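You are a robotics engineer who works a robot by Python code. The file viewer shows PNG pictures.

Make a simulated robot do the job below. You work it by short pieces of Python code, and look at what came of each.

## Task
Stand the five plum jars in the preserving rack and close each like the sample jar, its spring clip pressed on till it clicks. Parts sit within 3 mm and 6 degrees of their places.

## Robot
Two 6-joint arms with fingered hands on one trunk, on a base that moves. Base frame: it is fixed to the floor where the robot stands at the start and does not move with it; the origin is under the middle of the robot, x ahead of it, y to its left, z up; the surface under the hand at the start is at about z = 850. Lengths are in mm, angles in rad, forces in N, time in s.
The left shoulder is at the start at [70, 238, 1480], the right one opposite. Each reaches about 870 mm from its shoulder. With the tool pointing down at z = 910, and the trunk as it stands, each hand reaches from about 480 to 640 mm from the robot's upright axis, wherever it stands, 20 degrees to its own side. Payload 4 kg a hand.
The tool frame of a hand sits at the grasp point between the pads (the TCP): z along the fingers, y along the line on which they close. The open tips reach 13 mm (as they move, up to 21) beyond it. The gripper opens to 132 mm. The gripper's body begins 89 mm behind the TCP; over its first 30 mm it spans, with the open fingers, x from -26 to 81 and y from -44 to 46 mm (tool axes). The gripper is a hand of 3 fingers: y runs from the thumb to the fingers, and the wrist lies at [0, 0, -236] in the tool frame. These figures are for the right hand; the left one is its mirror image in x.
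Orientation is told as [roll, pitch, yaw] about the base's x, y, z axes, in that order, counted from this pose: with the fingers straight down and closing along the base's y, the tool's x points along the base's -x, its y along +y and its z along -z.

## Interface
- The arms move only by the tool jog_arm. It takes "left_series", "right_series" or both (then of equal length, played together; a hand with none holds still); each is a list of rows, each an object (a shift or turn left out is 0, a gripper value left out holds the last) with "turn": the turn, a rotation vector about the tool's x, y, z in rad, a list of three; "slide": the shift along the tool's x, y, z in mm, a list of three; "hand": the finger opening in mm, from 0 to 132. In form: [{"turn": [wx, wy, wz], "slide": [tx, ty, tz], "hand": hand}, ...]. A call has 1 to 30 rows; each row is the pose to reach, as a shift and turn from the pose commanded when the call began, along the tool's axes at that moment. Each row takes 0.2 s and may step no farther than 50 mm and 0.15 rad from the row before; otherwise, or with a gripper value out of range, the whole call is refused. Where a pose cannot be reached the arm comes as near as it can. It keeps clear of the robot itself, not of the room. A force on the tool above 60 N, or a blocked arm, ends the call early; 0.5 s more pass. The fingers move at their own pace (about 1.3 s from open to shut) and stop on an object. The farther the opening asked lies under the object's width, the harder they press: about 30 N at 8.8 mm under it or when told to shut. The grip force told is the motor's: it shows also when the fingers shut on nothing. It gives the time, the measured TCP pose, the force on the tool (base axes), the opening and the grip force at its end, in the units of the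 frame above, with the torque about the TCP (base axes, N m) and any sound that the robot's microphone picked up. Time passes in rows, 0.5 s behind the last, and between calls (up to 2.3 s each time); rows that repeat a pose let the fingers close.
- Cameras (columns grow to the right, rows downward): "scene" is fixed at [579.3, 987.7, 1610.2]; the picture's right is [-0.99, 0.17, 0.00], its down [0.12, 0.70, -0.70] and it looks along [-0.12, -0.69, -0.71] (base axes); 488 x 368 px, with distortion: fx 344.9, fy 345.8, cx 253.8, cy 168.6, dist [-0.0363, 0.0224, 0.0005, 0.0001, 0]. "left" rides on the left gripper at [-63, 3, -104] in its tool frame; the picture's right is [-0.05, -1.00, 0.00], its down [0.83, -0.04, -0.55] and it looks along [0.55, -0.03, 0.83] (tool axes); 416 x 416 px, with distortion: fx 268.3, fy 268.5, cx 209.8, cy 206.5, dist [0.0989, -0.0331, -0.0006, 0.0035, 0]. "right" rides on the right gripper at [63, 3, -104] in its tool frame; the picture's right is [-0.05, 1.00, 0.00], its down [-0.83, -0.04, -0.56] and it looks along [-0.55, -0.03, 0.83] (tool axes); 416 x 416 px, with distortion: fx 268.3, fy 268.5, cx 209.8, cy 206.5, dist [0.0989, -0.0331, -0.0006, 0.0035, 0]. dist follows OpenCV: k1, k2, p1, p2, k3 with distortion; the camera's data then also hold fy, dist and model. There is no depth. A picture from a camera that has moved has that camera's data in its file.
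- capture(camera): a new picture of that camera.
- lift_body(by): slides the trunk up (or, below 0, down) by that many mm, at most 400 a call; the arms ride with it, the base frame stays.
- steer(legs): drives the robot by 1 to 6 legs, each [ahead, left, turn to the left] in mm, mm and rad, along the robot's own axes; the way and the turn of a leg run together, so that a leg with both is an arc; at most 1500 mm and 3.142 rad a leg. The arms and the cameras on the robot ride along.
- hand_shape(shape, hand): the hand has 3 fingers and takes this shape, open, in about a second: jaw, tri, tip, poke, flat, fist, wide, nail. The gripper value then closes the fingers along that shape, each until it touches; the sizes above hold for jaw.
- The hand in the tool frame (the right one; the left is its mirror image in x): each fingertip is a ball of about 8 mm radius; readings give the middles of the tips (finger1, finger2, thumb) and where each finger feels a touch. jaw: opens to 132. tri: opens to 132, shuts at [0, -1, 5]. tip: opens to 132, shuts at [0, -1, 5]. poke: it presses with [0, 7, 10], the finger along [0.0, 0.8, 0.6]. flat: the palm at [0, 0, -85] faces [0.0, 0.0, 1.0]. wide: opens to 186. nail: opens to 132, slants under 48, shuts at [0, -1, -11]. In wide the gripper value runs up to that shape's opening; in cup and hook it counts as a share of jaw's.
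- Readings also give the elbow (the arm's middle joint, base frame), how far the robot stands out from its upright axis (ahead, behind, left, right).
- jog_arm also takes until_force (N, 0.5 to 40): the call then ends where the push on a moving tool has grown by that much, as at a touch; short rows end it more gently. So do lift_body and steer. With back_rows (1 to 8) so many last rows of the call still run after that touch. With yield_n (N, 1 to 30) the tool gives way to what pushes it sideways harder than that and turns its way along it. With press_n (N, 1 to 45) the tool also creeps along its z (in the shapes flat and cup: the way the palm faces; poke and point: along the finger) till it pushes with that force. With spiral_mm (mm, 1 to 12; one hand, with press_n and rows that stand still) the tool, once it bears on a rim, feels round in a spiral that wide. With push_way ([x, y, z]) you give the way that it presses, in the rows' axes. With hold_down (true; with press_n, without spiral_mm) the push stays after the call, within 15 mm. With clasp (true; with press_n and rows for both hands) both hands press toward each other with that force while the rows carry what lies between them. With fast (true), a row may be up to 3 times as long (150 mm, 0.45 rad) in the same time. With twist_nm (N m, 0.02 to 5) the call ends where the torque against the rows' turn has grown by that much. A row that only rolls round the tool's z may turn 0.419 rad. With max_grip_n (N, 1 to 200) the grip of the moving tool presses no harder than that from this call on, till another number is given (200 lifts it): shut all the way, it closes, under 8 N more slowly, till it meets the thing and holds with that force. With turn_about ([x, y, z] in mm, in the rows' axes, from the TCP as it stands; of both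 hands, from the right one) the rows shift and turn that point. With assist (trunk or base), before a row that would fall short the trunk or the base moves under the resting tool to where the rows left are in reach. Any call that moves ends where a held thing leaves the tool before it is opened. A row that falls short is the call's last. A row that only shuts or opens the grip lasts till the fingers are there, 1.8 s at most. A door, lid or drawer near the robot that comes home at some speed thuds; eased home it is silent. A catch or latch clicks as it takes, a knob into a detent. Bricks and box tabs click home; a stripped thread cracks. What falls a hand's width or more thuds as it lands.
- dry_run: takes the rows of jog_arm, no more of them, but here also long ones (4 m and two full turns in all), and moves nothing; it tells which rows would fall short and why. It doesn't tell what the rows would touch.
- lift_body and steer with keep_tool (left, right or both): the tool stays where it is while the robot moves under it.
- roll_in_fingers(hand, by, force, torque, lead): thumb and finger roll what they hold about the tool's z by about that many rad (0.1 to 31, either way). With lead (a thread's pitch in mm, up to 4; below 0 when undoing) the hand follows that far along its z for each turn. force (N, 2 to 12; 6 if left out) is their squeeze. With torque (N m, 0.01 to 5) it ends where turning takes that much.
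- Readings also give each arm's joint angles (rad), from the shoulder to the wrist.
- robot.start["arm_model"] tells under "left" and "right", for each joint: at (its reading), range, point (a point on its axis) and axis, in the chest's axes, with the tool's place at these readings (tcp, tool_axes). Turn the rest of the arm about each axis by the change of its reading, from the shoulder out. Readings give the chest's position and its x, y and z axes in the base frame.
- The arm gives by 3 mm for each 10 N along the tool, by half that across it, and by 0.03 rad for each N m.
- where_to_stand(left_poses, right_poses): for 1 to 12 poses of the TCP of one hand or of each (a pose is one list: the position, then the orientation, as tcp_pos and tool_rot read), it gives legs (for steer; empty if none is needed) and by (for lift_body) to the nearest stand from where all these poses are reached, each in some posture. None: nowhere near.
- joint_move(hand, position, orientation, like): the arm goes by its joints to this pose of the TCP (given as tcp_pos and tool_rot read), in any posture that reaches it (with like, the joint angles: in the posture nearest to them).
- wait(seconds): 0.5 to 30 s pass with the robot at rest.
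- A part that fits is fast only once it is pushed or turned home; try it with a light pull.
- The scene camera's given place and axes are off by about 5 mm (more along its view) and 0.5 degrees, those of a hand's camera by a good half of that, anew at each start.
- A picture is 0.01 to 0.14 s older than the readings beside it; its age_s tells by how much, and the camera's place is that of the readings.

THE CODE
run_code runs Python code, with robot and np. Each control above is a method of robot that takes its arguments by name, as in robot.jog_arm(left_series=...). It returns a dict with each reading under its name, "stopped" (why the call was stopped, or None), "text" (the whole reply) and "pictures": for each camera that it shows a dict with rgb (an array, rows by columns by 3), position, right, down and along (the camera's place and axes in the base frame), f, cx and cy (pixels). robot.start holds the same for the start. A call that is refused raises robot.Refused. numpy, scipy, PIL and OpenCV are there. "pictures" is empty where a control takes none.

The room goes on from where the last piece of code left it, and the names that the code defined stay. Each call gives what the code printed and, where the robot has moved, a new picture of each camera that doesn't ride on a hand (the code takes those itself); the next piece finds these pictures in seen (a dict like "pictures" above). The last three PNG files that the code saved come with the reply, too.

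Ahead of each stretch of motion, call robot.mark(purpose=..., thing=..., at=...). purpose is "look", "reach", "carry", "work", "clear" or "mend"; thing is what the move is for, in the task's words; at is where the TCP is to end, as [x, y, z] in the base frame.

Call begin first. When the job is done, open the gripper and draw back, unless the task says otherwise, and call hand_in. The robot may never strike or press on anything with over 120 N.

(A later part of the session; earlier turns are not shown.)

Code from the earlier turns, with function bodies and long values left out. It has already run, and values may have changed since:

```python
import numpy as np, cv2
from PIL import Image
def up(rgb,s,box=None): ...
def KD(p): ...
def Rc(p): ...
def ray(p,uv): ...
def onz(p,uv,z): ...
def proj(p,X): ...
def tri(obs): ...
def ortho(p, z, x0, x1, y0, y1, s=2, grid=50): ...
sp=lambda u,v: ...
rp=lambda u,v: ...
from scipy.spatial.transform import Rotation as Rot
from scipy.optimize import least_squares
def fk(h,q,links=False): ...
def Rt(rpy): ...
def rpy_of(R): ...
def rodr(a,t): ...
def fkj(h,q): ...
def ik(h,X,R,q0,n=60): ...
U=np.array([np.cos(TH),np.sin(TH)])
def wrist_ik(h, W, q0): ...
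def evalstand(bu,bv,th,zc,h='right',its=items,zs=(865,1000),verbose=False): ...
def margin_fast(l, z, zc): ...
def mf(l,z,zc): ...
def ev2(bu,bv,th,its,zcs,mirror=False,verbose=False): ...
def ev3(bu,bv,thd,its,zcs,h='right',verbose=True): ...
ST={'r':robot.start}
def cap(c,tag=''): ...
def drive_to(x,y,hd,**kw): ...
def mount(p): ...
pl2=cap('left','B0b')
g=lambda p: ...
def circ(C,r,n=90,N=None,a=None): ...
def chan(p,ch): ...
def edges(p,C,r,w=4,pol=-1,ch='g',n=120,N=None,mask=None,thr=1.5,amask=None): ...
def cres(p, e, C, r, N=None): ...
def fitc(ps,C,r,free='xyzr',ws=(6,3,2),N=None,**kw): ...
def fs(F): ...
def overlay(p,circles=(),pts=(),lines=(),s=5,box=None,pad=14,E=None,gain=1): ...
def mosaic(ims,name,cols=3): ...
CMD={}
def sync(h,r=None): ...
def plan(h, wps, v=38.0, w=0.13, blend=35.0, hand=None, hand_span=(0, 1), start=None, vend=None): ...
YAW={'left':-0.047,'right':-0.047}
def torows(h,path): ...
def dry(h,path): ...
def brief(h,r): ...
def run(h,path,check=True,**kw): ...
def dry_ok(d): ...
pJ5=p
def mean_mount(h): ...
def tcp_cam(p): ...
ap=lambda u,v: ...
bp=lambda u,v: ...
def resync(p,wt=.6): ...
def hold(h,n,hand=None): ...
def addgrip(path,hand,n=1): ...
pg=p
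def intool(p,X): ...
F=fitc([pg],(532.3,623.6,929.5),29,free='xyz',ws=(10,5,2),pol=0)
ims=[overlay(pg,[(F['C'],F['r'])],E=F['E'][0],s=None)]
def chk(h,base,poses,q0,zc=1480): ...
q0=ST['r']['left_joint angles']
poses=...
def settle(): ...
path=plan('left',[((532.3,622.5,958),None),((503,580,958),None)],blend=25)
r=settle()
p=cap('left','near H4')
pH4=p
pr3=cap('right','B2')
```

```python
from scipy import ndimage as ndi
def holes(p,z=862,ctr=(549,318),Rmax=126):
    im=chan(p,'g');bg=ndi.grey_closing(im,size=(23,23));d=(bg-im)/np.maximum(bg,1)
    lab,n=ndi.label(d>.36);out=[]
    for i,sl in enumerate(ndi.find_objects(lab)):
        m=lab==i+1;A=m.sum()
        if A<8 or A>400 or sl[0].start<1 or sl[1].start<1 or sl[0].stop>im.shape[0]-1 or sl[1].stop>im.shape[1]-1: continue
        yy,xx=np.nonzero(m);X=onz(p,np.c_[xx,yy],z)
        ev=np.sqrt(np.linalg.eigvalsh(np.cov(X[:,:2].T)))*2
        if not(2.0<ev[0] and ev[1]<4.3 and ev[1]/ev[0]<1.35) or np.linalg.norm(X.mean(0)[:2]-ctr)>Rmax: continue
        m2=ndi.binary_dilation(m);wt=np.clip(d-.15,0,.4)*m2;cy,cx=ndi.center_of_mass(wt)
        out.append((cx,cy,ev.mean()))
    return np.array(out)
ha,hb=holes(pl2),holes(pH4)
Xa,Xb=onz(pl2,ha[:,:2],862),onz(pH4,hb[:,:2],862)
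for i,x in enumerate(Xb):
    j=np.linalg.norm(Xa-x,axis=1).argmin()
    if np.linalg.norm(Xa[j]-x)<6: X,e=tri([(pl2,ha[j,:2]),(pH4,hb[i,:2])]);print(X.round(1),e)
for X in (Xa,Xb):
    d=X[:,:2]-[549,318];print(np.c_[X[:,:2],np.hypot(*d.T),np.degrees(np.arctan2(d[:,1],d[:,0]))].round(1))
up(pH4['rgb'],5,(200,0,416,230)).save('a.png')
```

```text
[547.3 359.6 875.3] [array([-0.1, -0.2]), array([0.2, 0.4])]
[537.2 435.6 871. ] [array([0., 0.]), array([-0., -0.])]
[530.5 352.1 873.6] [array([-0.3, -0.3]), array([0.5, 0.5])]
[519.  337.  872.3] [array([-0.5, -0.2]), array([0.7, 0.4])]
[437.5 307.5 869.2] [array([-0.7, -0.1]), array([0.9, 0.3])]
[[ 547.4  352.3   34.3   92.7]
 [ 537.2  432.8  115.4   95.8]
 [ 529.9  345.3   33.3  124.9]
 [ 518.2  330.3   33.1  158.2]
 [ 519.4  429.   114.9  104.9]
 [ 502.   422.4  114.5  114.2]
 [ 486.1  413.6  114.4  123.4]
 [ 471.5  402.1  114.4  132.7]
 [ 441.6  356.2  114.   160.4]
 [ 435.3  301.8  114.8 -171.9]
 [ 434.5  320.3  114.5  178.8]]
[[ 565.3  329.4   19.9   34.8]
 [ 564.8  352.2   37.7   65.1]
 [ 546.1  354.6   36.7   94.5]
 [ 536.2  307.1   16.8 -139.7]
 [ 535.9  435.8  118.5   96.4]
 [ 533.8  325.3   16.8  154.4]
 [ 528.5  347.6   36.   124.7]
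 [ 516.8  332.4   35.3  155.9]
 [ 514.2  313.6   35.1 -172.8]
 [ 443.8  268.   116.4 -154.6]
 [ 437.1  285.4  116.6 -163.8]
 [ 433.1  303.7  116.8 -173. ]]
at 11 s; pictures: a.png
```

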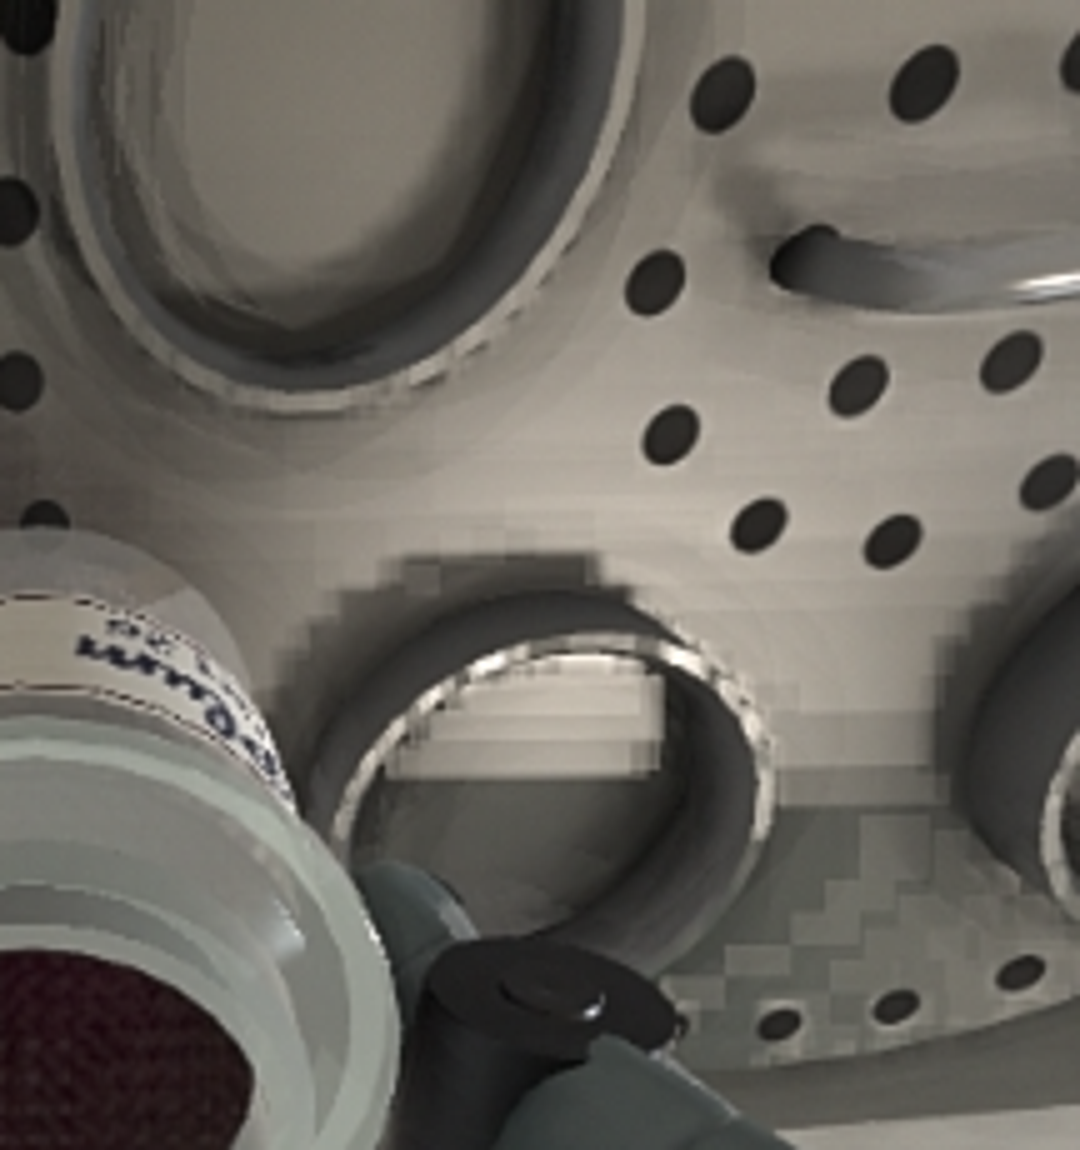

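```python
def rackpts(par):
    cx,cy,z,a0,R1,R2,R3,a2,a3=par;out=[]
    for R,n,a in((R1,40,a0),(R2,12,a2),(R3,6,a3)):
        t=a+np.arange(n)*2*np.pi/n;out.append(np.c_[cx+R*np.cos(t),cy+R*np.sin(t),np.full(n,z)])
    return np.vstack(out)
def fitrack(p,par,free,hh=None):
    par=np.array(par,float);hh=holes(p,par[2],par[:2]) if hh is None else hh
    for it in range(3):
        X=onz(p,hh[:,:2],par[2]).reshape(-1,3);M=rackpts(par);D=np.linalg.norm(X[:,None]-M[None],axis=2);j=D.argmin(1);ok=D.min(1)<7
        def f(v):
            y=par.copy();y[free]=v;return (proj(p,rackpts(y)[j[ok]])-hh[ok,:2]).ravel()
        s=least_squares(f,par[free],loss='soft_l1',f_scale=.4);par[free]=s.x
    return par,ok.sum(),np.abs(s.fun).mean()
par0=[549,321,865.5,np.radians(96.4),114,34,17,np.radians(95),np.radians(35)]
pa=fitrack(pl2,par0,[0,1,3,4,5,7]);pb=fitrack(pH4,par0,[0,1,3,4,5,6,7,8])
for x in(pa,pb): print(x[0][[0,1,2,4,5,6]].round(2),np.degrees(x[0][[3,7,8]]).round(2),x[1:])
def ridge_pic(p,s=1.0):
    q=dict(p);g_=chan(p,'g');q['rgb']=p['rgb'];return q
def fitrim(p,C,r,free='xyr',amask=None,mask=None):
    # bright thin rim: mean of inner (rising) and outer (falling) edge fits
    Fi=fitc([p],C,r-1.2,free=free,ws=(4,2.5,1.5),pol=1,amask=amask,mask=mask,thr=4);Fo=fitc([p],C,r+1.2,free=free,ws=(4,2.5,1.5),pol=-1,amask=amask,mask=mask,thr=4)
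    return Fi,Fo
ims=[]
for p,C in[(pl2,(479.5,358,881)),(pH4,(479,359,881)),(pH4,(568,397,881))]:
    Fi,Fo=fitrim(p,C,29);print(fs(Fi),'|',fs(Fo))
    ims.append(overlay(p,[(Fi['C'],Fi['r']),(Fo['C'],Fo['r']),(Fo['C']-[0,0,15],Fo['r'])],s=None))
F=fitc([pH4],tcp_cam(pH4)[0]+[-1.2,1.5,15.5],29,free='xyz',ws=(6,4,2),pol=0);print(fs(F),intool(pH4,F['C']))
ims.append(overlay(pH4,[(F['C'],F['r']),(F['C']-[0,0,69],25)],s=None))
mosaic(ims,'a.png',2)
```

```text
[551.67 318.47 865.5  116.25  35.99  17.  ] [97.08 97.01 35.  ] (np.int64(11), np.float64(0.07509425804933874))
[550.99 320.25 865.5  116.35  36.09  17.99] [97.15 97.28 37.33] (np.int64(12), np.float64(0.10887202043779116))
C=[479.2 356.2 881. ] r=28.66 n=117 inl=111 med=0.07 | C=[479.1 356.3 881. ] r=30.88 n=107 inl=106 med=0.07
C=[478.2 358.4 881. ] r=28.41 n=85 inl=79 med=0.23 | C=[477.4 358.6 881. ] r=31.01 n=73 inl=67 med=0.09
C=[564.7 397.6 881. ] r=26.04 n=45 inl=38 med=0.36 | C=[564.7 398.  881. ] r=28.42 n=37 inl=32 med=0.39
C=[503.4 432.5 975.1] r=29.00 n=103 inl=61 med=0.52 [  0.21963711   1.67483067 -15.82976403]
at 11 s; pictures: a.png
```

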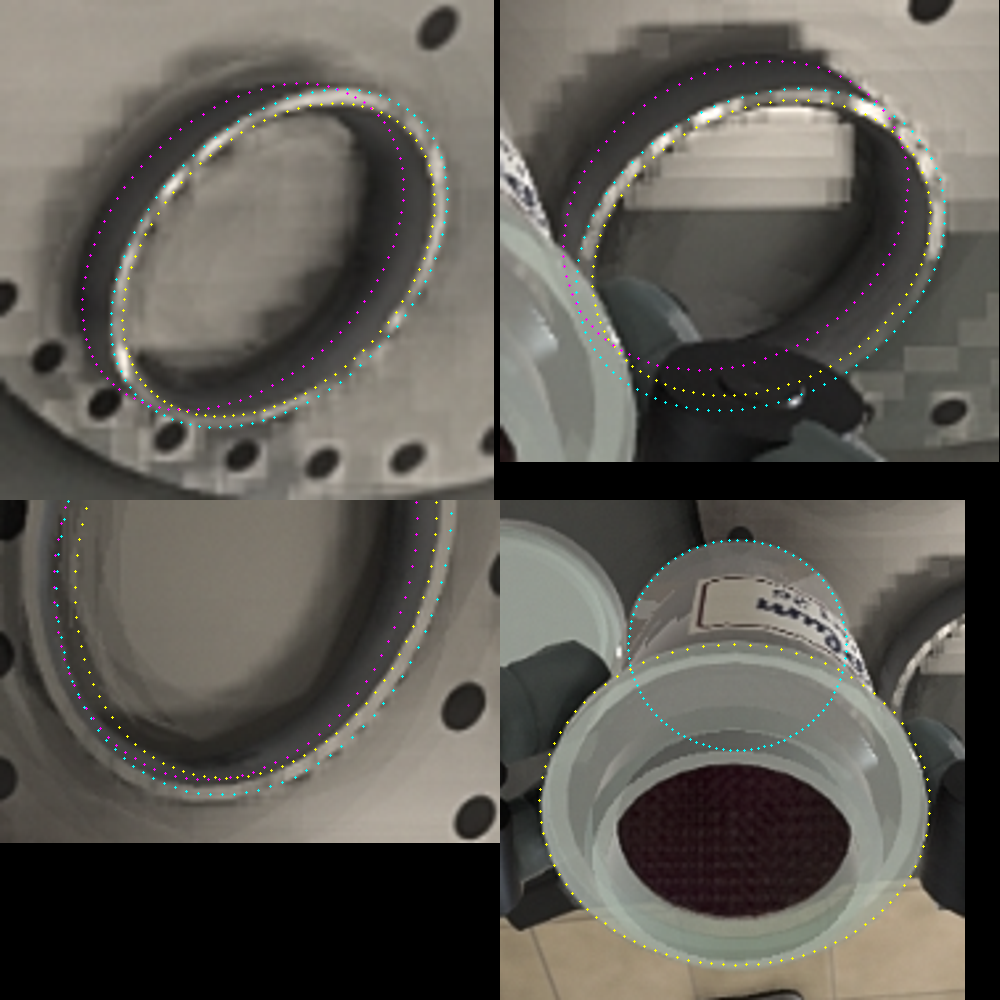

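```python
def holders(cx,cy,a=np.radians(7.2)):
    return {n:np.array([cx+82*np.cos(a+k*2*np.pi/5),cy+82*np.sin(a+k*2*np.pi/5)]) for k,n in enumerate(['H1','H5','H4','H3','H2'])}
HL=holders(551.0,320.3);print(HL)
print(resync(pH4),tcp_cam(pH4)[0],pH4['tcp'])
def line(h,to,step,hand=None):
    p0=CMD[h][0];to=np.array(to,float);n=max(1,int(np.ceil(np.linalg.norm(to-p0)/step)));e=hold(h,1)[0][1]
    return [(p0+(to-p0)*(k+1)/n,e,hand) for k in range(n)]
T=np.r_[HL['H4']+[0.6,-1.5]]
r=run('left',plan('left',[((T[0],T[1],958),-0.047),((T[0],T[1],940),None)],blend=14,v=30))
r=run('left',line('left',(T[0],T[1],914),5),until_force=4)
p=cap('left','J5 set');up(p['rgb'],2.5).save('l.png')
```

```text
{'H1': array([632.35340551, 330.57732515]), 'H5': array([566.3652678 , 400.84755456]), 'H4': array([479.14285224, 359.80380128]), 'H3': array([491.22457255, 264.16713731]), 'H2': array([585.91390191, 246.1041817 ])}
[503.59330567 430.76756811 959.06580349] [503.52217612 430.74594684 959.30967249] [503.7 430.8 958.7]
t=12.4 l pos=[478.8, 358.2, 939.4] rot=[-0.002, 0.004, -0.045] F=[-0.2, -0.4, -2.9] w=44.4 g=19.8 zc=1481  left_touch: [[-9.6, 25.0, 5.3], [9.5, 26.1, 5.3], [-0.5, -23.9, 3.3]] ; left joints allow a turn about the tool's z of: [1.571, -4.363]
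t=14.3 l pos=[480.1, 357.3, 918.8] rot=[-0.002, 0.004, -0.045] F=[0.4, 0.0, -0.3] w=44.4 g=20.3 zc=1481 | STOP stopped in row 6 (left hand): the force on the tool changed by as much as was asked; the commanded pose now lies on the row's line, as far along as the tool got left_touch: [[-8.9, 24.2, 4.4], [9.4, 25.0, 5.2], [0.0, -23.8, 4.6]] ; left joints allow a turn about the tool's z of: [1.396, -4.363] ; stopped in row 6 (left hand): the force on the tool changed by as much as was asked; the commanded pose now lies on the row's line, as far along as the tool got
at 14 s; pictures: scene, l.png
```

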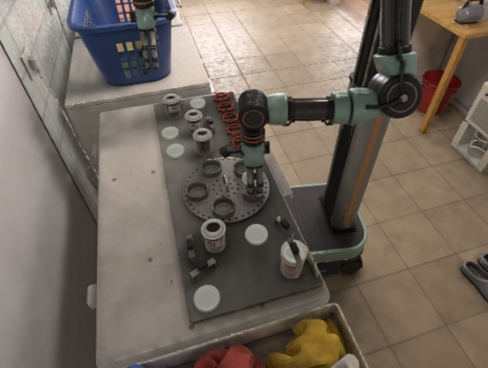

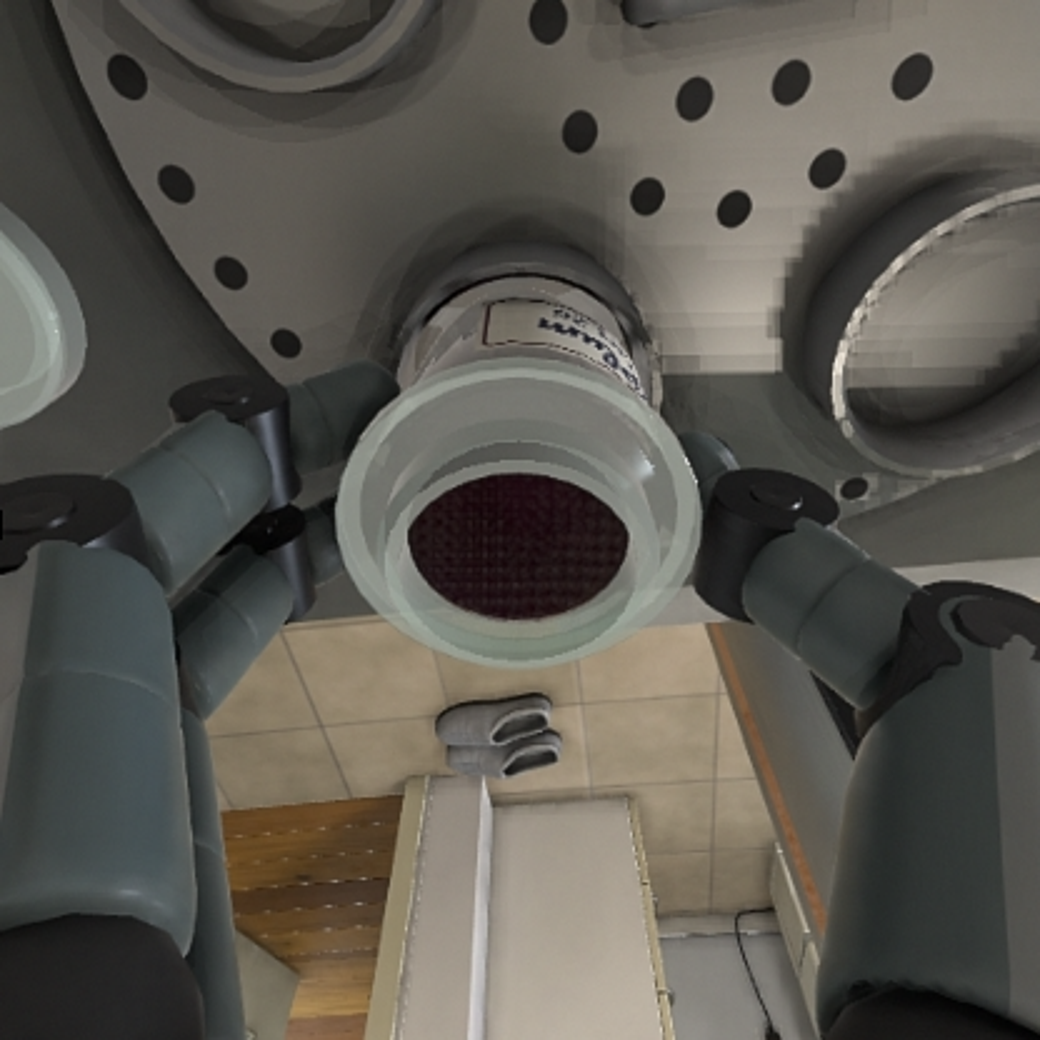

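```python
RP=np.array([551,320.3,866,np.radians(97.2),116,36,18,np.radians(97.2),np.radians(37.2)])
def rack_in(p,free=(0,1,2)):
    par,n,e=fitrack(p,RP,list(free));print('rack',par[:3].round(1),np.degrees(par[3]).round(2),n,round(e,2));return par
par=rack_in(p);F=fitc([p],tcp_cam(p)[0]+[-.7,1.5,15.5],29,free='xyz',ws=(5,3,2),pol=0);print(fs(F),F['C'][:2]-holders(*par[:2])['H4'],F['C'][2]-par[2])
off=F['C'][:2]-holders(*par[:2])['H4']
if np.linalg.norm(off)<2:
    resync(p);c=CMD['left'][0]
    robot.mark(purpose='clear',thing='plum jar',at=[c[0],c[1],975])
    path=hold('left',1,76)+plan('left',[((c[0],c[1],975),None),((602,498,990),None)],blend=25)
    robot.mark(purpose='reach',thing='plum jar',at=[602,498,913]) if False else None
    r=run('left',hold('left',1,76))
    robot.mark(purpose='reach',thing='plum jar',at=[602,498,913])
    r=run('left',plan('left',[((c[0],c[1],978),None),((602,498,985),None)],blend=25))
    p=cap('left','J4 hover');pJ4=p;up(p['rgb'],2.5).save('l.png')
```

```text
rack [552.2 319.  866.5] 97.2 12 0.14
C=[480.3 359.2 935.8] r=29.00 n=99 inl=77 med=0.24 [-0.05065346  0.67579186] 69.33780114028207
t=15.6 l pos=[479.2, 358.7, 920.0] rot=[-0.002, 0.004, -0.045] F=[0.2, -0.1, 0.3] w=75.1 g=0.0 zc=1481  left_mean force: [0.44, -0.25, -0.14] ; left joints allow a turn about the tool's z of: [1.396, -4.363]
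t=17.7 l pos=[600.5, 498.6, 985.6] rot=[-0.003, 0.0, -0.049] F=[-0.3, -0.7, -0.1] w=75.3 g=0.0 zc=1481  left joints allow a turn about the tool's z of: [1.222, -4.712]
at 18 s; pictures: scene, l.png
```

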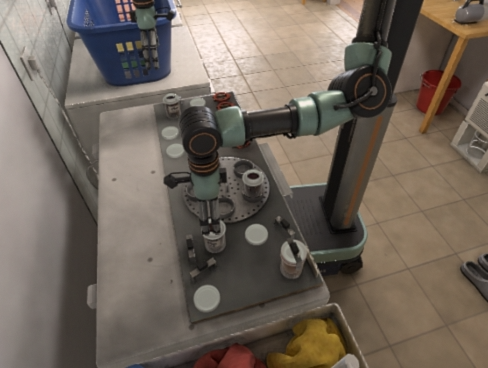

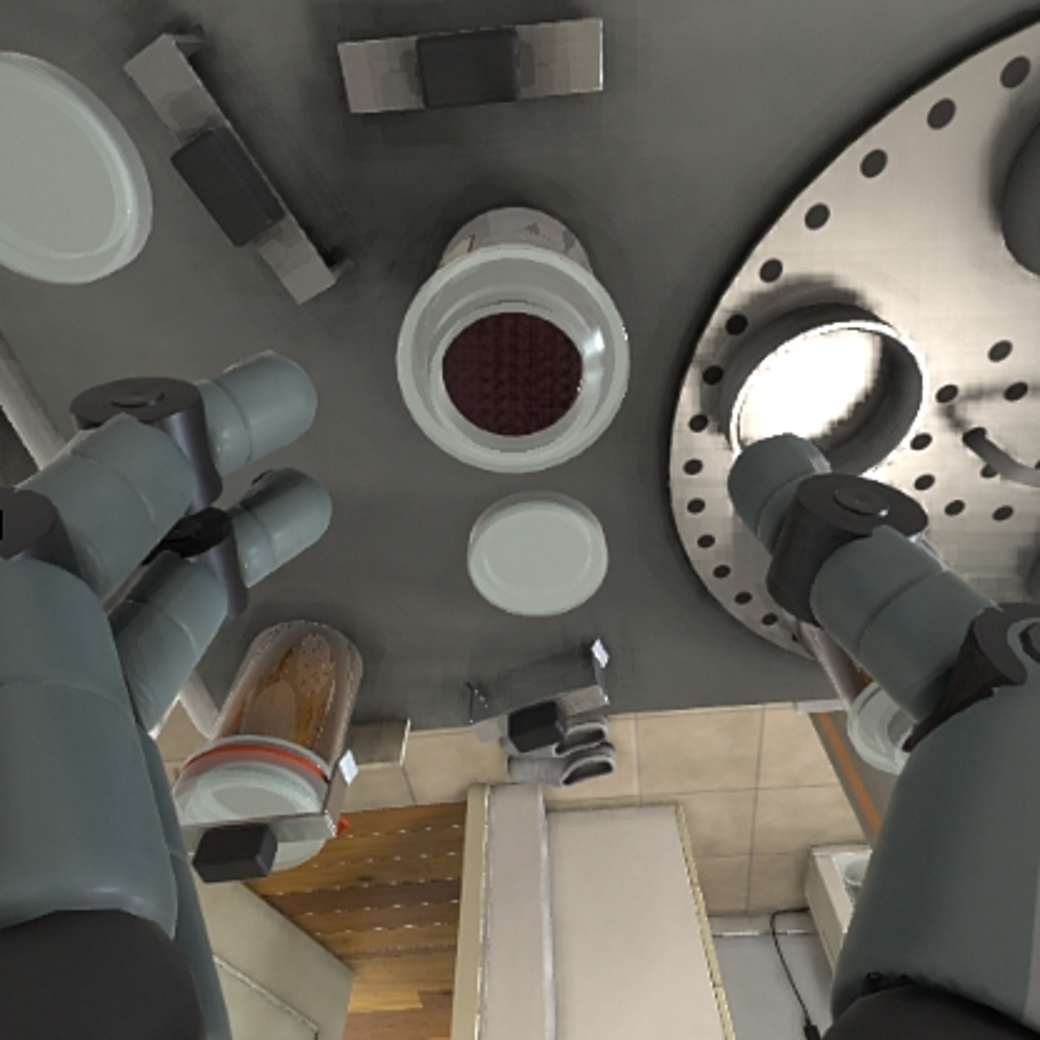

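```python
def flange(p,C,ws=(9,4,2),pol=-1,**kw):
    F=fitc([p],C,29,free='xyz',ws=ws,pol=pol,**kw);print('flange',fs(F));return F
F=flange(pJ4,(602,499,929.5));par=rack_in(pJ4);print(holders(*par[:2])['H5'])
Image.fromarray(overlay(pJ4,[(F['C'],29)],E=F['E'][0],s=None)).save('a.png')
J=F['C'];resync(pJ4)
assert F['inl']>80 and abs(J[2]-929.5)<2.5
path=plan('left',[((J[0]+.6,J[1]-1.4,913),-0.047)],v=28)
r=run('left',addgrip(path,30),max_grip_n=20)
p=cap('left','J4 grip');up(p['rgb'],2.5).save('l.png')
F=flange(p,tcp_cam(p)[0]+[-.7,1.5,15.5],ws=(6,3,2),pol=0);jt=intool(p,F['C']);print(jt);par2=rack_in(p)
```

```text
flange C=[600.9 502.6 929. ] r=29.00 n=119 inl=117 med=0.20
rack [552.4 320.2 865.1] 97.2 16 0.1
[567.76579862 400.76024129]
t=20.4 l pos=[600.8, 501.0, 914.2] rot=[0.002, -0.007, -0.048] F=[0.0, -0.4, 0.2] w=44.5 g=20.3 zc=1481  left_touch: [[-9.1, 23.6, 5.0], [10.1, 25.6, 6.0], [1.0, -25.4, 4.0]] ; left joints allow a turn about the tool's z of: [1.047, -4.712]
flange C=[600.1 502.4 930.1] r=29.00 n=96 inl=72 med=0.33
[  1.95304513   1.36928949 -16.04877718]
rack [551.8 319.2 867.1] 97.2 8 0.16
at 20 s; pictures: scene, a.png, l.png
```

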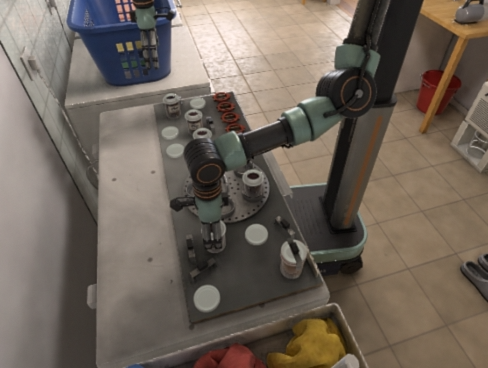

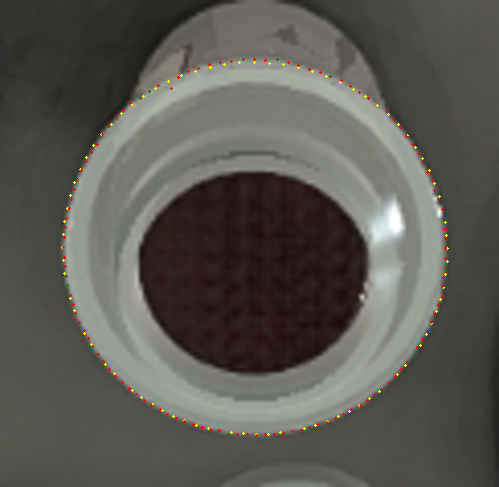

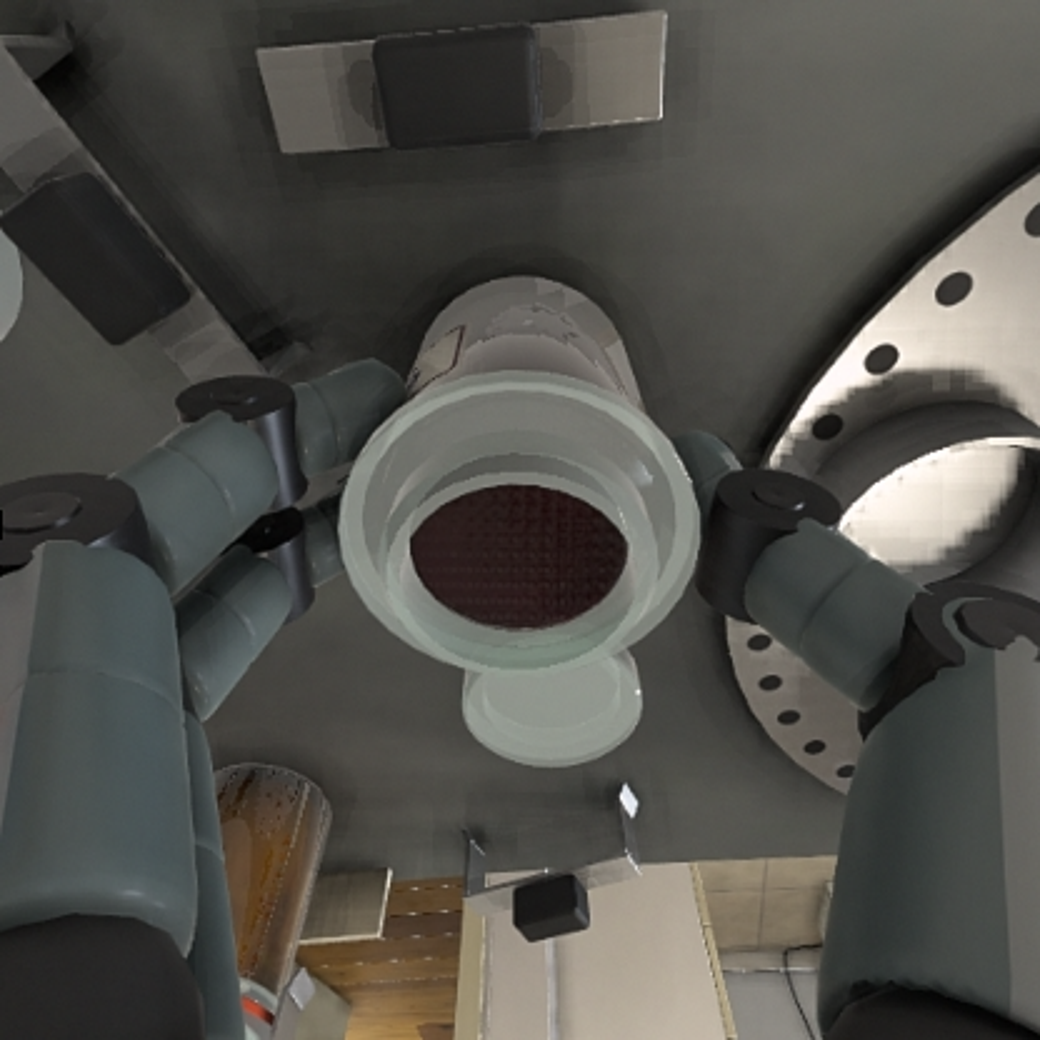

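```python
resync(p,wt=1.0);c=CMD['left'][0]
d=holders(*par2[:2])['H5']-F['C'][:2];T=c[:2]+d;print(c,d,T)
robot.mark(purpose='carry',thing='plum jar',at=[T[0],T[1],919])
r=run('left',plan('left',[((c[0],c[1],954),None),((T[0],T[1],954),None),((T[0],T[1],941),None)],blend=[20,10],v=32))
r=run('left',line('left',(T[0],T[1],914),5),until_force=4)
p=cap('left','J4 set');up(p['rgb'],2.5).save('l.png')
par=rack_in(p);F=flange(p,tcp_cam(p)[0]+[-1.9,1.5,16],ws=(5,3,2),pol=0);print(F['C'][:2]-holders(*par[:2])['H5'],F['C'][2]-par[2])
```

```text
[602.05493538 500.93954148 914.02923467] [ -32.91577372 -102.59942736] [569.13916166 398.34011412]
t=22.3 l pos=[568.0, 397.8, 938.5] rot=[0.002, -0.007, -0.048] F=[0.8, -0.6, -1.8] w=44.5 g=20.0 zc=1479  left_touch: [[-9.1, 23.8, 4.9], [11.2, 25.3, 5.2], [0.8, -24.7, 4.4]] ; left joints allow a turn about the tool's z of: [1.396, -4.538]
t=24.1 l pos=[569.7, 398.6, 920.6] rot=[0.002, -0.007, -0.048] F=[0.6, -0.4, 0.0] w=44.6 g=20.0 zc=1479 | STOP stopped in row 6 (left hand): the force on the tool changed by as much as was asked; the commanded pose now lies on the row's line, as far along as the tool got left_touch: [[-9.5, 23.8, 5.1], [10.8, 25.9, 4.8], [1.0, -24.9, 3.4]] ; left joints allow a turn about the tool's z of: [1.396, -4.538] ; stopped in row 6 (left hand): the force on the tool changed by as much as was asked; the commanded pose now lies on the row's line, as far along as the tool got
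rack [552.  319.5 865.2] 97.2 11 0.13
flange C=[566.7 400.1 934.8] r=29.00 n=112 inl=102 med=0.14
[-0.68791912  0.13819893] 69.54482807947613
at 24 s; pictures: scene, l.png
```

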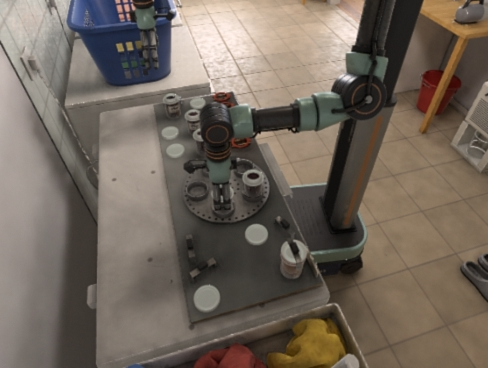

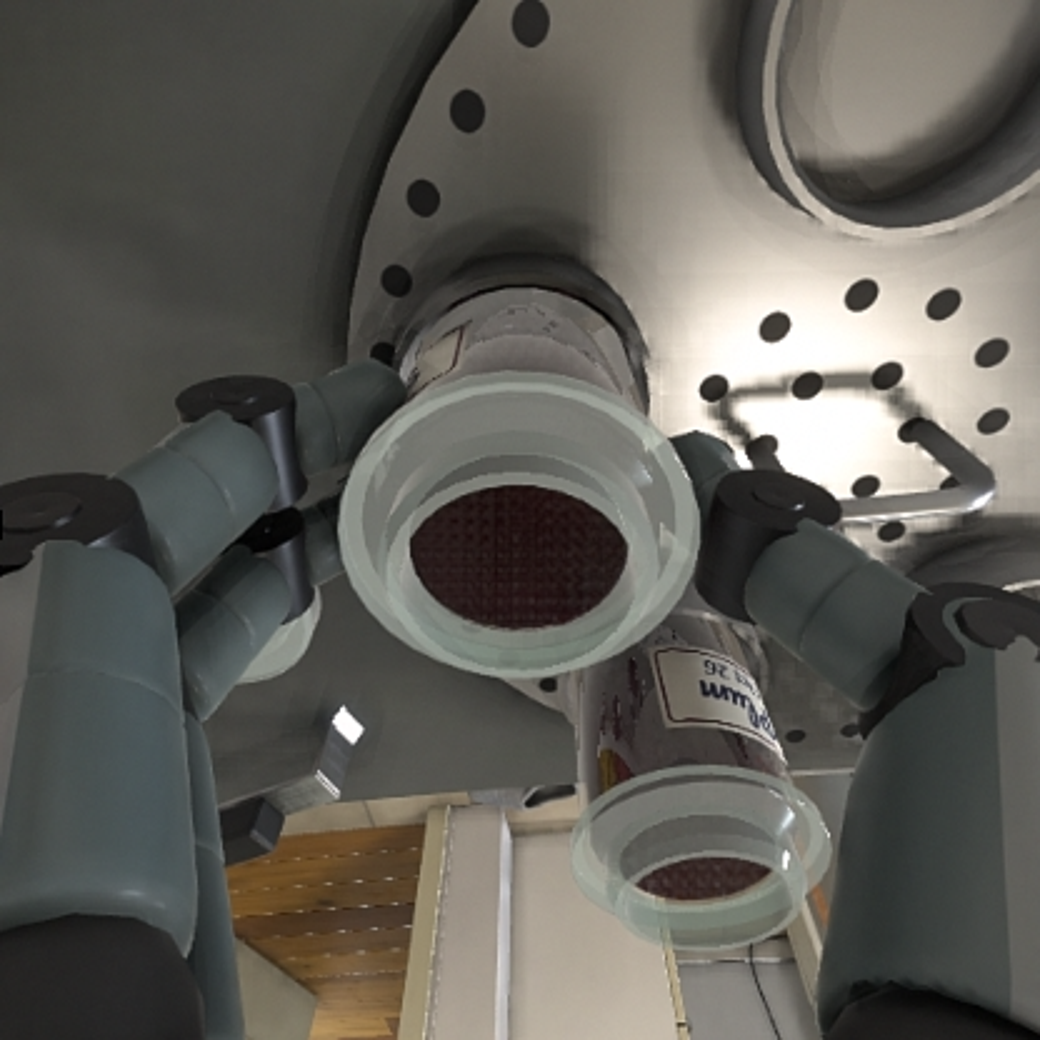

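```python
RP[:3]=[552,319.6,866];HL=holders(552,319.6)
it2=dict(J1=(701,-67),J2=(627,42),J3=(599,134),LA=(612,-117),LB=(713,43),LC=(696,137),R3=(499,-11),R4=(507,-80),R5=(515,-150),C1=(710,-138),C2=(571,40),H1=tuple(HL['H1']),H2=tuple(HL['H2']),H3=tuple(HL['H3']))
res=[]
for thd in [0,5,10,15]:
    th=np.radians(thd);bu=432-28-(235*np.cos(th)+205*np.sin(th))
    for bv in [260,280,300,320,340]:
        W=ev3(bu,bv,thd,it2,[1440,1480],verbose=False).max(1)
        res.append((round(float(np.sort(W)[0]),2),round(float(np.sort(W)[1]),2),list(it2)[W.argmin()],thd,round(bu),bv))
for x in sorted(res,key=lambda x:-x[1])[:10]: print(x)
```

```text
(-0.04, 0.11, 'H3', 10, 137, 280)
(-1.0, 0.07, 'C1', 5, 152, 340)
(-0.12, 0.07, 'H3', 10, 137, 260)
(-1.0, 0.06, 'C1', 10, 137, 340)
(-1.0, 0.05, 'C1', 10, 137, 320)
(0.01, 0.04, 'C1', 10, 137, 300)
(-0.11, 0.03, 'H3', 5, 152, 300)
(-1.0, 0.03, 'R5', 15, 124, 260)
(-0.2, 0.0, 'H3', 5, 152, 280)
(-1.0, -0.01, 'R5', 15, 124, 280)
at 24 s; pictures: none, as the robot has not moved
```

```python
_=ev3(132,295,12,it2,[1400,1440,1480])
it3=dict(R1=(484,128),R2=(491,58),J3=(599,134),J2=(627,42),J1=(701,-67),LB=(713,43),LC=(696,137),C2=(571,40),R3=(499,-11),R4=(507,-80),LA=(612,-117),**{k:tuple(v) for k,v in HL.items()})
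_=ev3(125,380,15,it3,[1440,1480])
```

```text
base [ 93. 309.] 0.337 [1400, 1440, 1480]
J1 [ 449. -556.]  0.33 q6   0.40 q6   0.44 sv 
J2 [ 415. -429.]  0.21 q6   0.28 q6   0.35 q6 
J3 [ 419. -333.] -0.01 q6   0.10 q6   0.20 q6 
LA [ 348. -574.]  0.11 sv   0.43 sv   0.52 sv 
LB [ 497. -457.]  0.25 q6   0.35 q6   0.32 sv 
LC [ 512. -362.]  0.15 q6   0.26 q6   0.38 q6 
R3 [ 277. -437.] -1.00 no   0.10 sv   0.49 sv 
R4 [ 261. -504.] -1.00 no  -1.00 no   0.18 sv 
R5 [ 246. -573.] -1.00 no  -1.00 no  -1.00 no 
C1 [ 434. -626.]  0.30 sv   0.06 sv  -1.00 no 
C2 [ 362. -412.]  0.38 q6   0.41 q6   0.47 q6 
H1 [ 516. -160.] -0.03 q6   0.08 q6   0.19 q2 
H2 [ 445. -224.] -0.15 q6  -0.02 q6   0.10 q6 
H3 [ 361. -175.] -0.09 q6   0.02 q6   0.08 q2 
base [ 75. 393.] 0.39 [1440, 1480]
R1 [ 277. -400.]  0.32 sv   0.52 q4 
R2 [ 257. -468.] -1.00 no   0.27 sv 
J3 [ 386. -438.]  0.37 q6   0.42 q6 
J2 [ 377. -534.]  0.46 sv   0.59 q6 
J1 [ 404. -663.]  0.27 sv   0.03 sv 
LB [ 457. -566.]  0.33 sv   0.02 sv 
LC [ 477. -472.]  0.36 q6   0.39 sv 
C2 [ 324. -515.]  0.30 sv   0.57 sv 
R3 [ 238. -534.] -1.00 no  -1.00 no 
R4 [ 219. -601.] -1.00 no  -1.00 no 
LA [ 303. -675.]  0.25 sv   0.16 sv 
H1 [ 492. -270.]  0.03 q6   0.14 q6 
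H5 [ 458. -180.]  0.01 q6   0.13 q6 
H4 [ 361. -185.] -0.01 q6   0.11 q6 
H3 [ 336. -278.] -0.02 q6   0.10 q6 
H2 [ 417. -331.]  0.04 q6   0.15 q6
at 24 s; pictures: none, as the robot has not moved
```

```python
key={k:it2[k] for k in['R4','R5','C1','H1','H3']}
res=[]
for thd in [4,6,8,10,12]:
    th=np.radians(thd);bm=432-26-(235*np.cos(th)+205*np.sin(th))
    for bu in [bm,bm-15,bm-30]:
      for bv in [285,300,315,330]:
        W=ev3(bu,bv,thd,key,[1400,1440,1480],verbose=False);m=W[:,2].copy();m[2]=W[2].max()
        res.append((round(float(m.min()),2),m.round(2),W[2].round(2),thd,round(bu),bv))
for x in sorted(res,key=lambda x:-x[0])[:8]: print(x)
key={k:it3[k] for k in['R1','R2','H4','H5']}
res=[]
for thd in [0,4,8,12]:
    th=np.radians(thd);bm=432-26-(235*np.cos(th)+205*np.sin(th))
    for bu in [bm,bm-20]:
      for bv in [400,430,460,490]:
        W=ev3(bu,bv,thd,key,[1480],verbose=False)[:,0]
        res.append((round(float(W.min()),2),W.round(2),thd,round(bu),bv))
for x in sorted(res,key=lambda x:-x[0])[:8]: print(x)
```

```text
(0.11, array([0.3 , 0.18, 0.13, 0.18, 0.11]), array([ 0.13, -1.  , -1.  ]), 8, 145, 330)
(0.11, array([0.42, 0.24, 0.13, 0.21, 0.11]), array([ 0.13, -1.  , -1.  ]), 12, 104, 285)
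(0.08, array([0.34, 0.2 , 0.08, 0.21, 0.11]), array([ 0.08, -1.  , -1.  ]), 10, 124, 315)
(0.07, array([0.44, 0.31, 0.09, 0.16, 0.07]), array([ 0.09, -1.  , -1.  ]), 8, 130, 315)
(0.07, array([0.38, 0.21, 0.19, 0.17, 0.07]), array([ 0.19, -1.  , -1.  ]), 10, 124, 300)
(0.07, array([0.33, 0.09, 0.26, 0.19, 0.07]), array([ 0.26, -0.05, -1.  ]), 12, 119, 285)
(0.06, array([0.27, 0.06, 0.18, 0.21, 0.11]), array([ 0.18, -1.  , -1.  ]), 12, 119, 300)
(0.05, array([0.4 , 0.29, 0.14, 0.13, 0.05]), array([ 0.14, -1.  , -1.  ]), 6, 151, 330)
(0.12, array([0.54, 0.34, 0.12, 0.13]), 12, 134, 400)
(0.11, array([0.6 , 0.51, 0.11, 0.13]), 4, 157, 460)
(0.11, array([0.58, 0.43, 0.11, 0.13]), 8, 145, 430)
(0.1, array([0.57, 0.59, 0.1 , 0.13]), 0, 171, 490)
(0.1, array([0.52, 0.66, 0.1 , 0.14]), 0, 151, 490)
(0.1, array([0.54, 0.61, 0.1 , 0.14]), 4, 137, 460)
(0.1, array([0.56, 0.53, 0.1 , 0.14]), 8, 125, 430)
(0.1, array([0.58, 0.45, 0.1 , 0.14]), 12, 114, 400)
at 24 s; pictures: none, as the robot has not moved
```

```python
pS4=p
def ontoolx(p,uv,x):
    T,R=tcp_cam(p);o=R.T@(p['position']-T);d=R.T@ray(p,uv)[0];return o+d*(x-o[0])/d[0]
print('thumb knuckle w75',ontoolx(pJ4,rp(860,500),-10),'edge',ontoolx(pJ4,rp(928,518),-10),ontoolx(pJ4,rp(795,492),-10))
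print('finger knuckle w75',ontoolx(pJ4,rp(137,400),-22))
print('thumb knuckle w45',ontoolx(pS4,rp(778,494),-10),'mid joint',ontoolx(pS4,rp(985,620),-10))
print('thumb knuckle w132',ontoolx(pl2,rp(992,505),-10))
# handle lies in the vertical plane through the rack centre at 97.2 deg
n=np.array([np.cos(np.radians(7.2)),np.sin(np.radians(7.2)),0]);c0=np.array([552,319.6,866])
for uv in[(980,495),(860,510),(912,430)]:
    d=ray(pS4,rp(*uv))[0];o=pS4['position'];print('handle',o+d*((c0-o)@n)/(d@n))
```

```text
thumb knuckle w75 [-10.         -49.15897902 -16.48865859] edge [-10.         -56.9042173  -20.73224897] [-10.         -40.15435481 -14.90422097]
finger knuckle w75 [-22.          53.22058526 -19.02461213]
thumb knuckle w45 [-10.         -37.3617136  -15.69905994] mid joint [-10.         -52.61258549 -42.39134641]
thumb knuckle w132 [-10.         -68.1335625  -16.42449645]
handle [554.14285383 302.63756532 896.54294343]
handle [551.10475067 326.68662819 897.8702717 ]
handle [554.21868743 302.03728056 865.42117913]
at 24 s; pictures: none, as the robot has not moved
```

```python
print('tub corner',tri([(pl2,rp(260,441)),(pJ5,rp(366,652))]))
resync(pS4);c=CMD['left'][0]
robot.mark(purpose='clear',thing='plum jar',at=[c[0],c[1],1060])
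r=run('left',hold('left',1,76)+plan('left',[((c[0],c[1],990),None),((c[0]-5,c[1]+20,1060),None)]))
p=cap('left','above rack');pAR=p;up(p['rgb'],2.5).save('l.png');rack_in(p)
```

```text
tub corner (array([348.66458032, 702.95747414, 861.45922257]), [array([ 0.9, -0.4]), array([-1.1,  0.6])])
t=27.0 l pos=[562.9, 417.8, 1061.2] rot=[0.002, -0.007, -0.048] F=[-0.3, 0.2, -0.3] w=74.6 g=0.0 zc=1479  left joints allow a turn about the tool's z of: [1.571, -4.363]
rack [551.6 319.7 865.4] 97.2 25 0.11
at 27 s; pictures: scene, l.png
```

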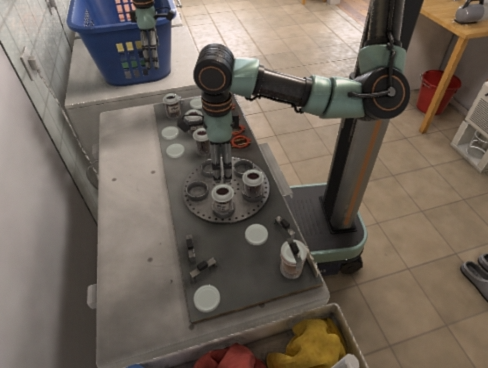

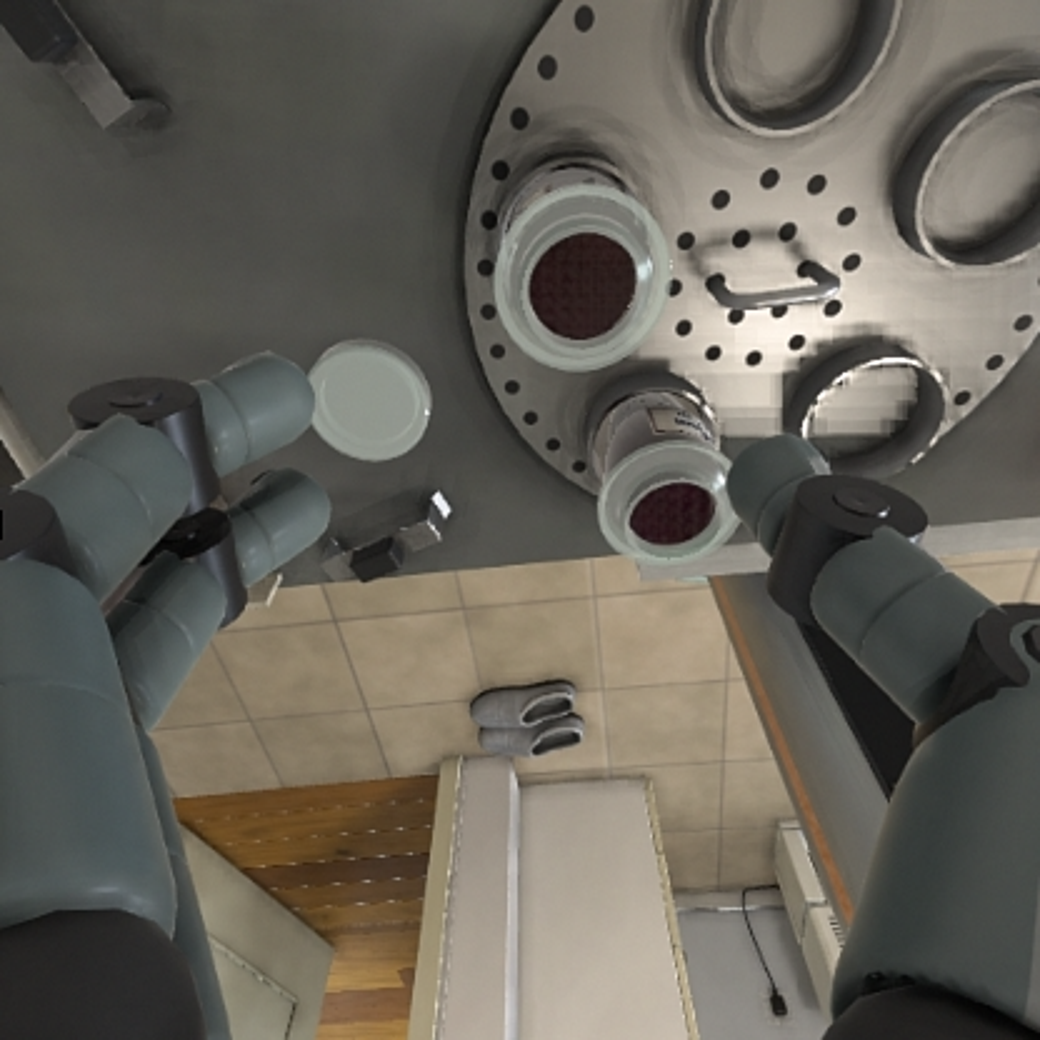

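```python
robot.mark(purpose='reach',thing='plum jar',at=[599,134,913])
r=drive_to(87,326,0.285);r=settle();sync('left');sync('right');YAW['left']=r['left_tool_rot'][2];YAW['right']=r['right_tool_rot'][2]
brief('right',r);print(r['robot x, y, heading'],r['left_tcp_pos'])
p=cap('right','A2');pA2=p;up(p['rgb'],2).save('a.png')
pl_=cap('left','A2');up(pl_['rgb'],2).save('l.png')
path=plan('right',[((640,280,1040),0.15),((599,134,990),0.0)],hand=78,blend=60)
print(dry('right',path)['text'])
```

```text
leg [  9.028 304.481   0.33 ]
t=30.2 r pos=[697.2, 427.3, 1093.9] rot=[-0.001, 0.001, 0.288] F=[0.0, 0.3, -0.3] w=131.9 g=0.0 zc=1480  right_mean force: [0.1, -0.01, 0.09]
[85.1, 324.1, 0.289] [382.4, 843.2, 1059.8]
right hand would fall short: row 1, 2, 3, 4, 5, 6, 7, 8, 9, 10, 11 (row 1: the arm would meet the robot's body; short by 11.0 mm and 0.017 rad; another posture of the arm reaches the last pose; with assist the robot looks for a place from which the rows are in reach)
right fingertips at the last pose, as now bent (base frame): [[585.0, 208.0, 987.0], [609.0, 208.0, 987.0], [597.0, 59.0, 988.0]]
at 30 s; pictures: scene, a.png, l.png
```

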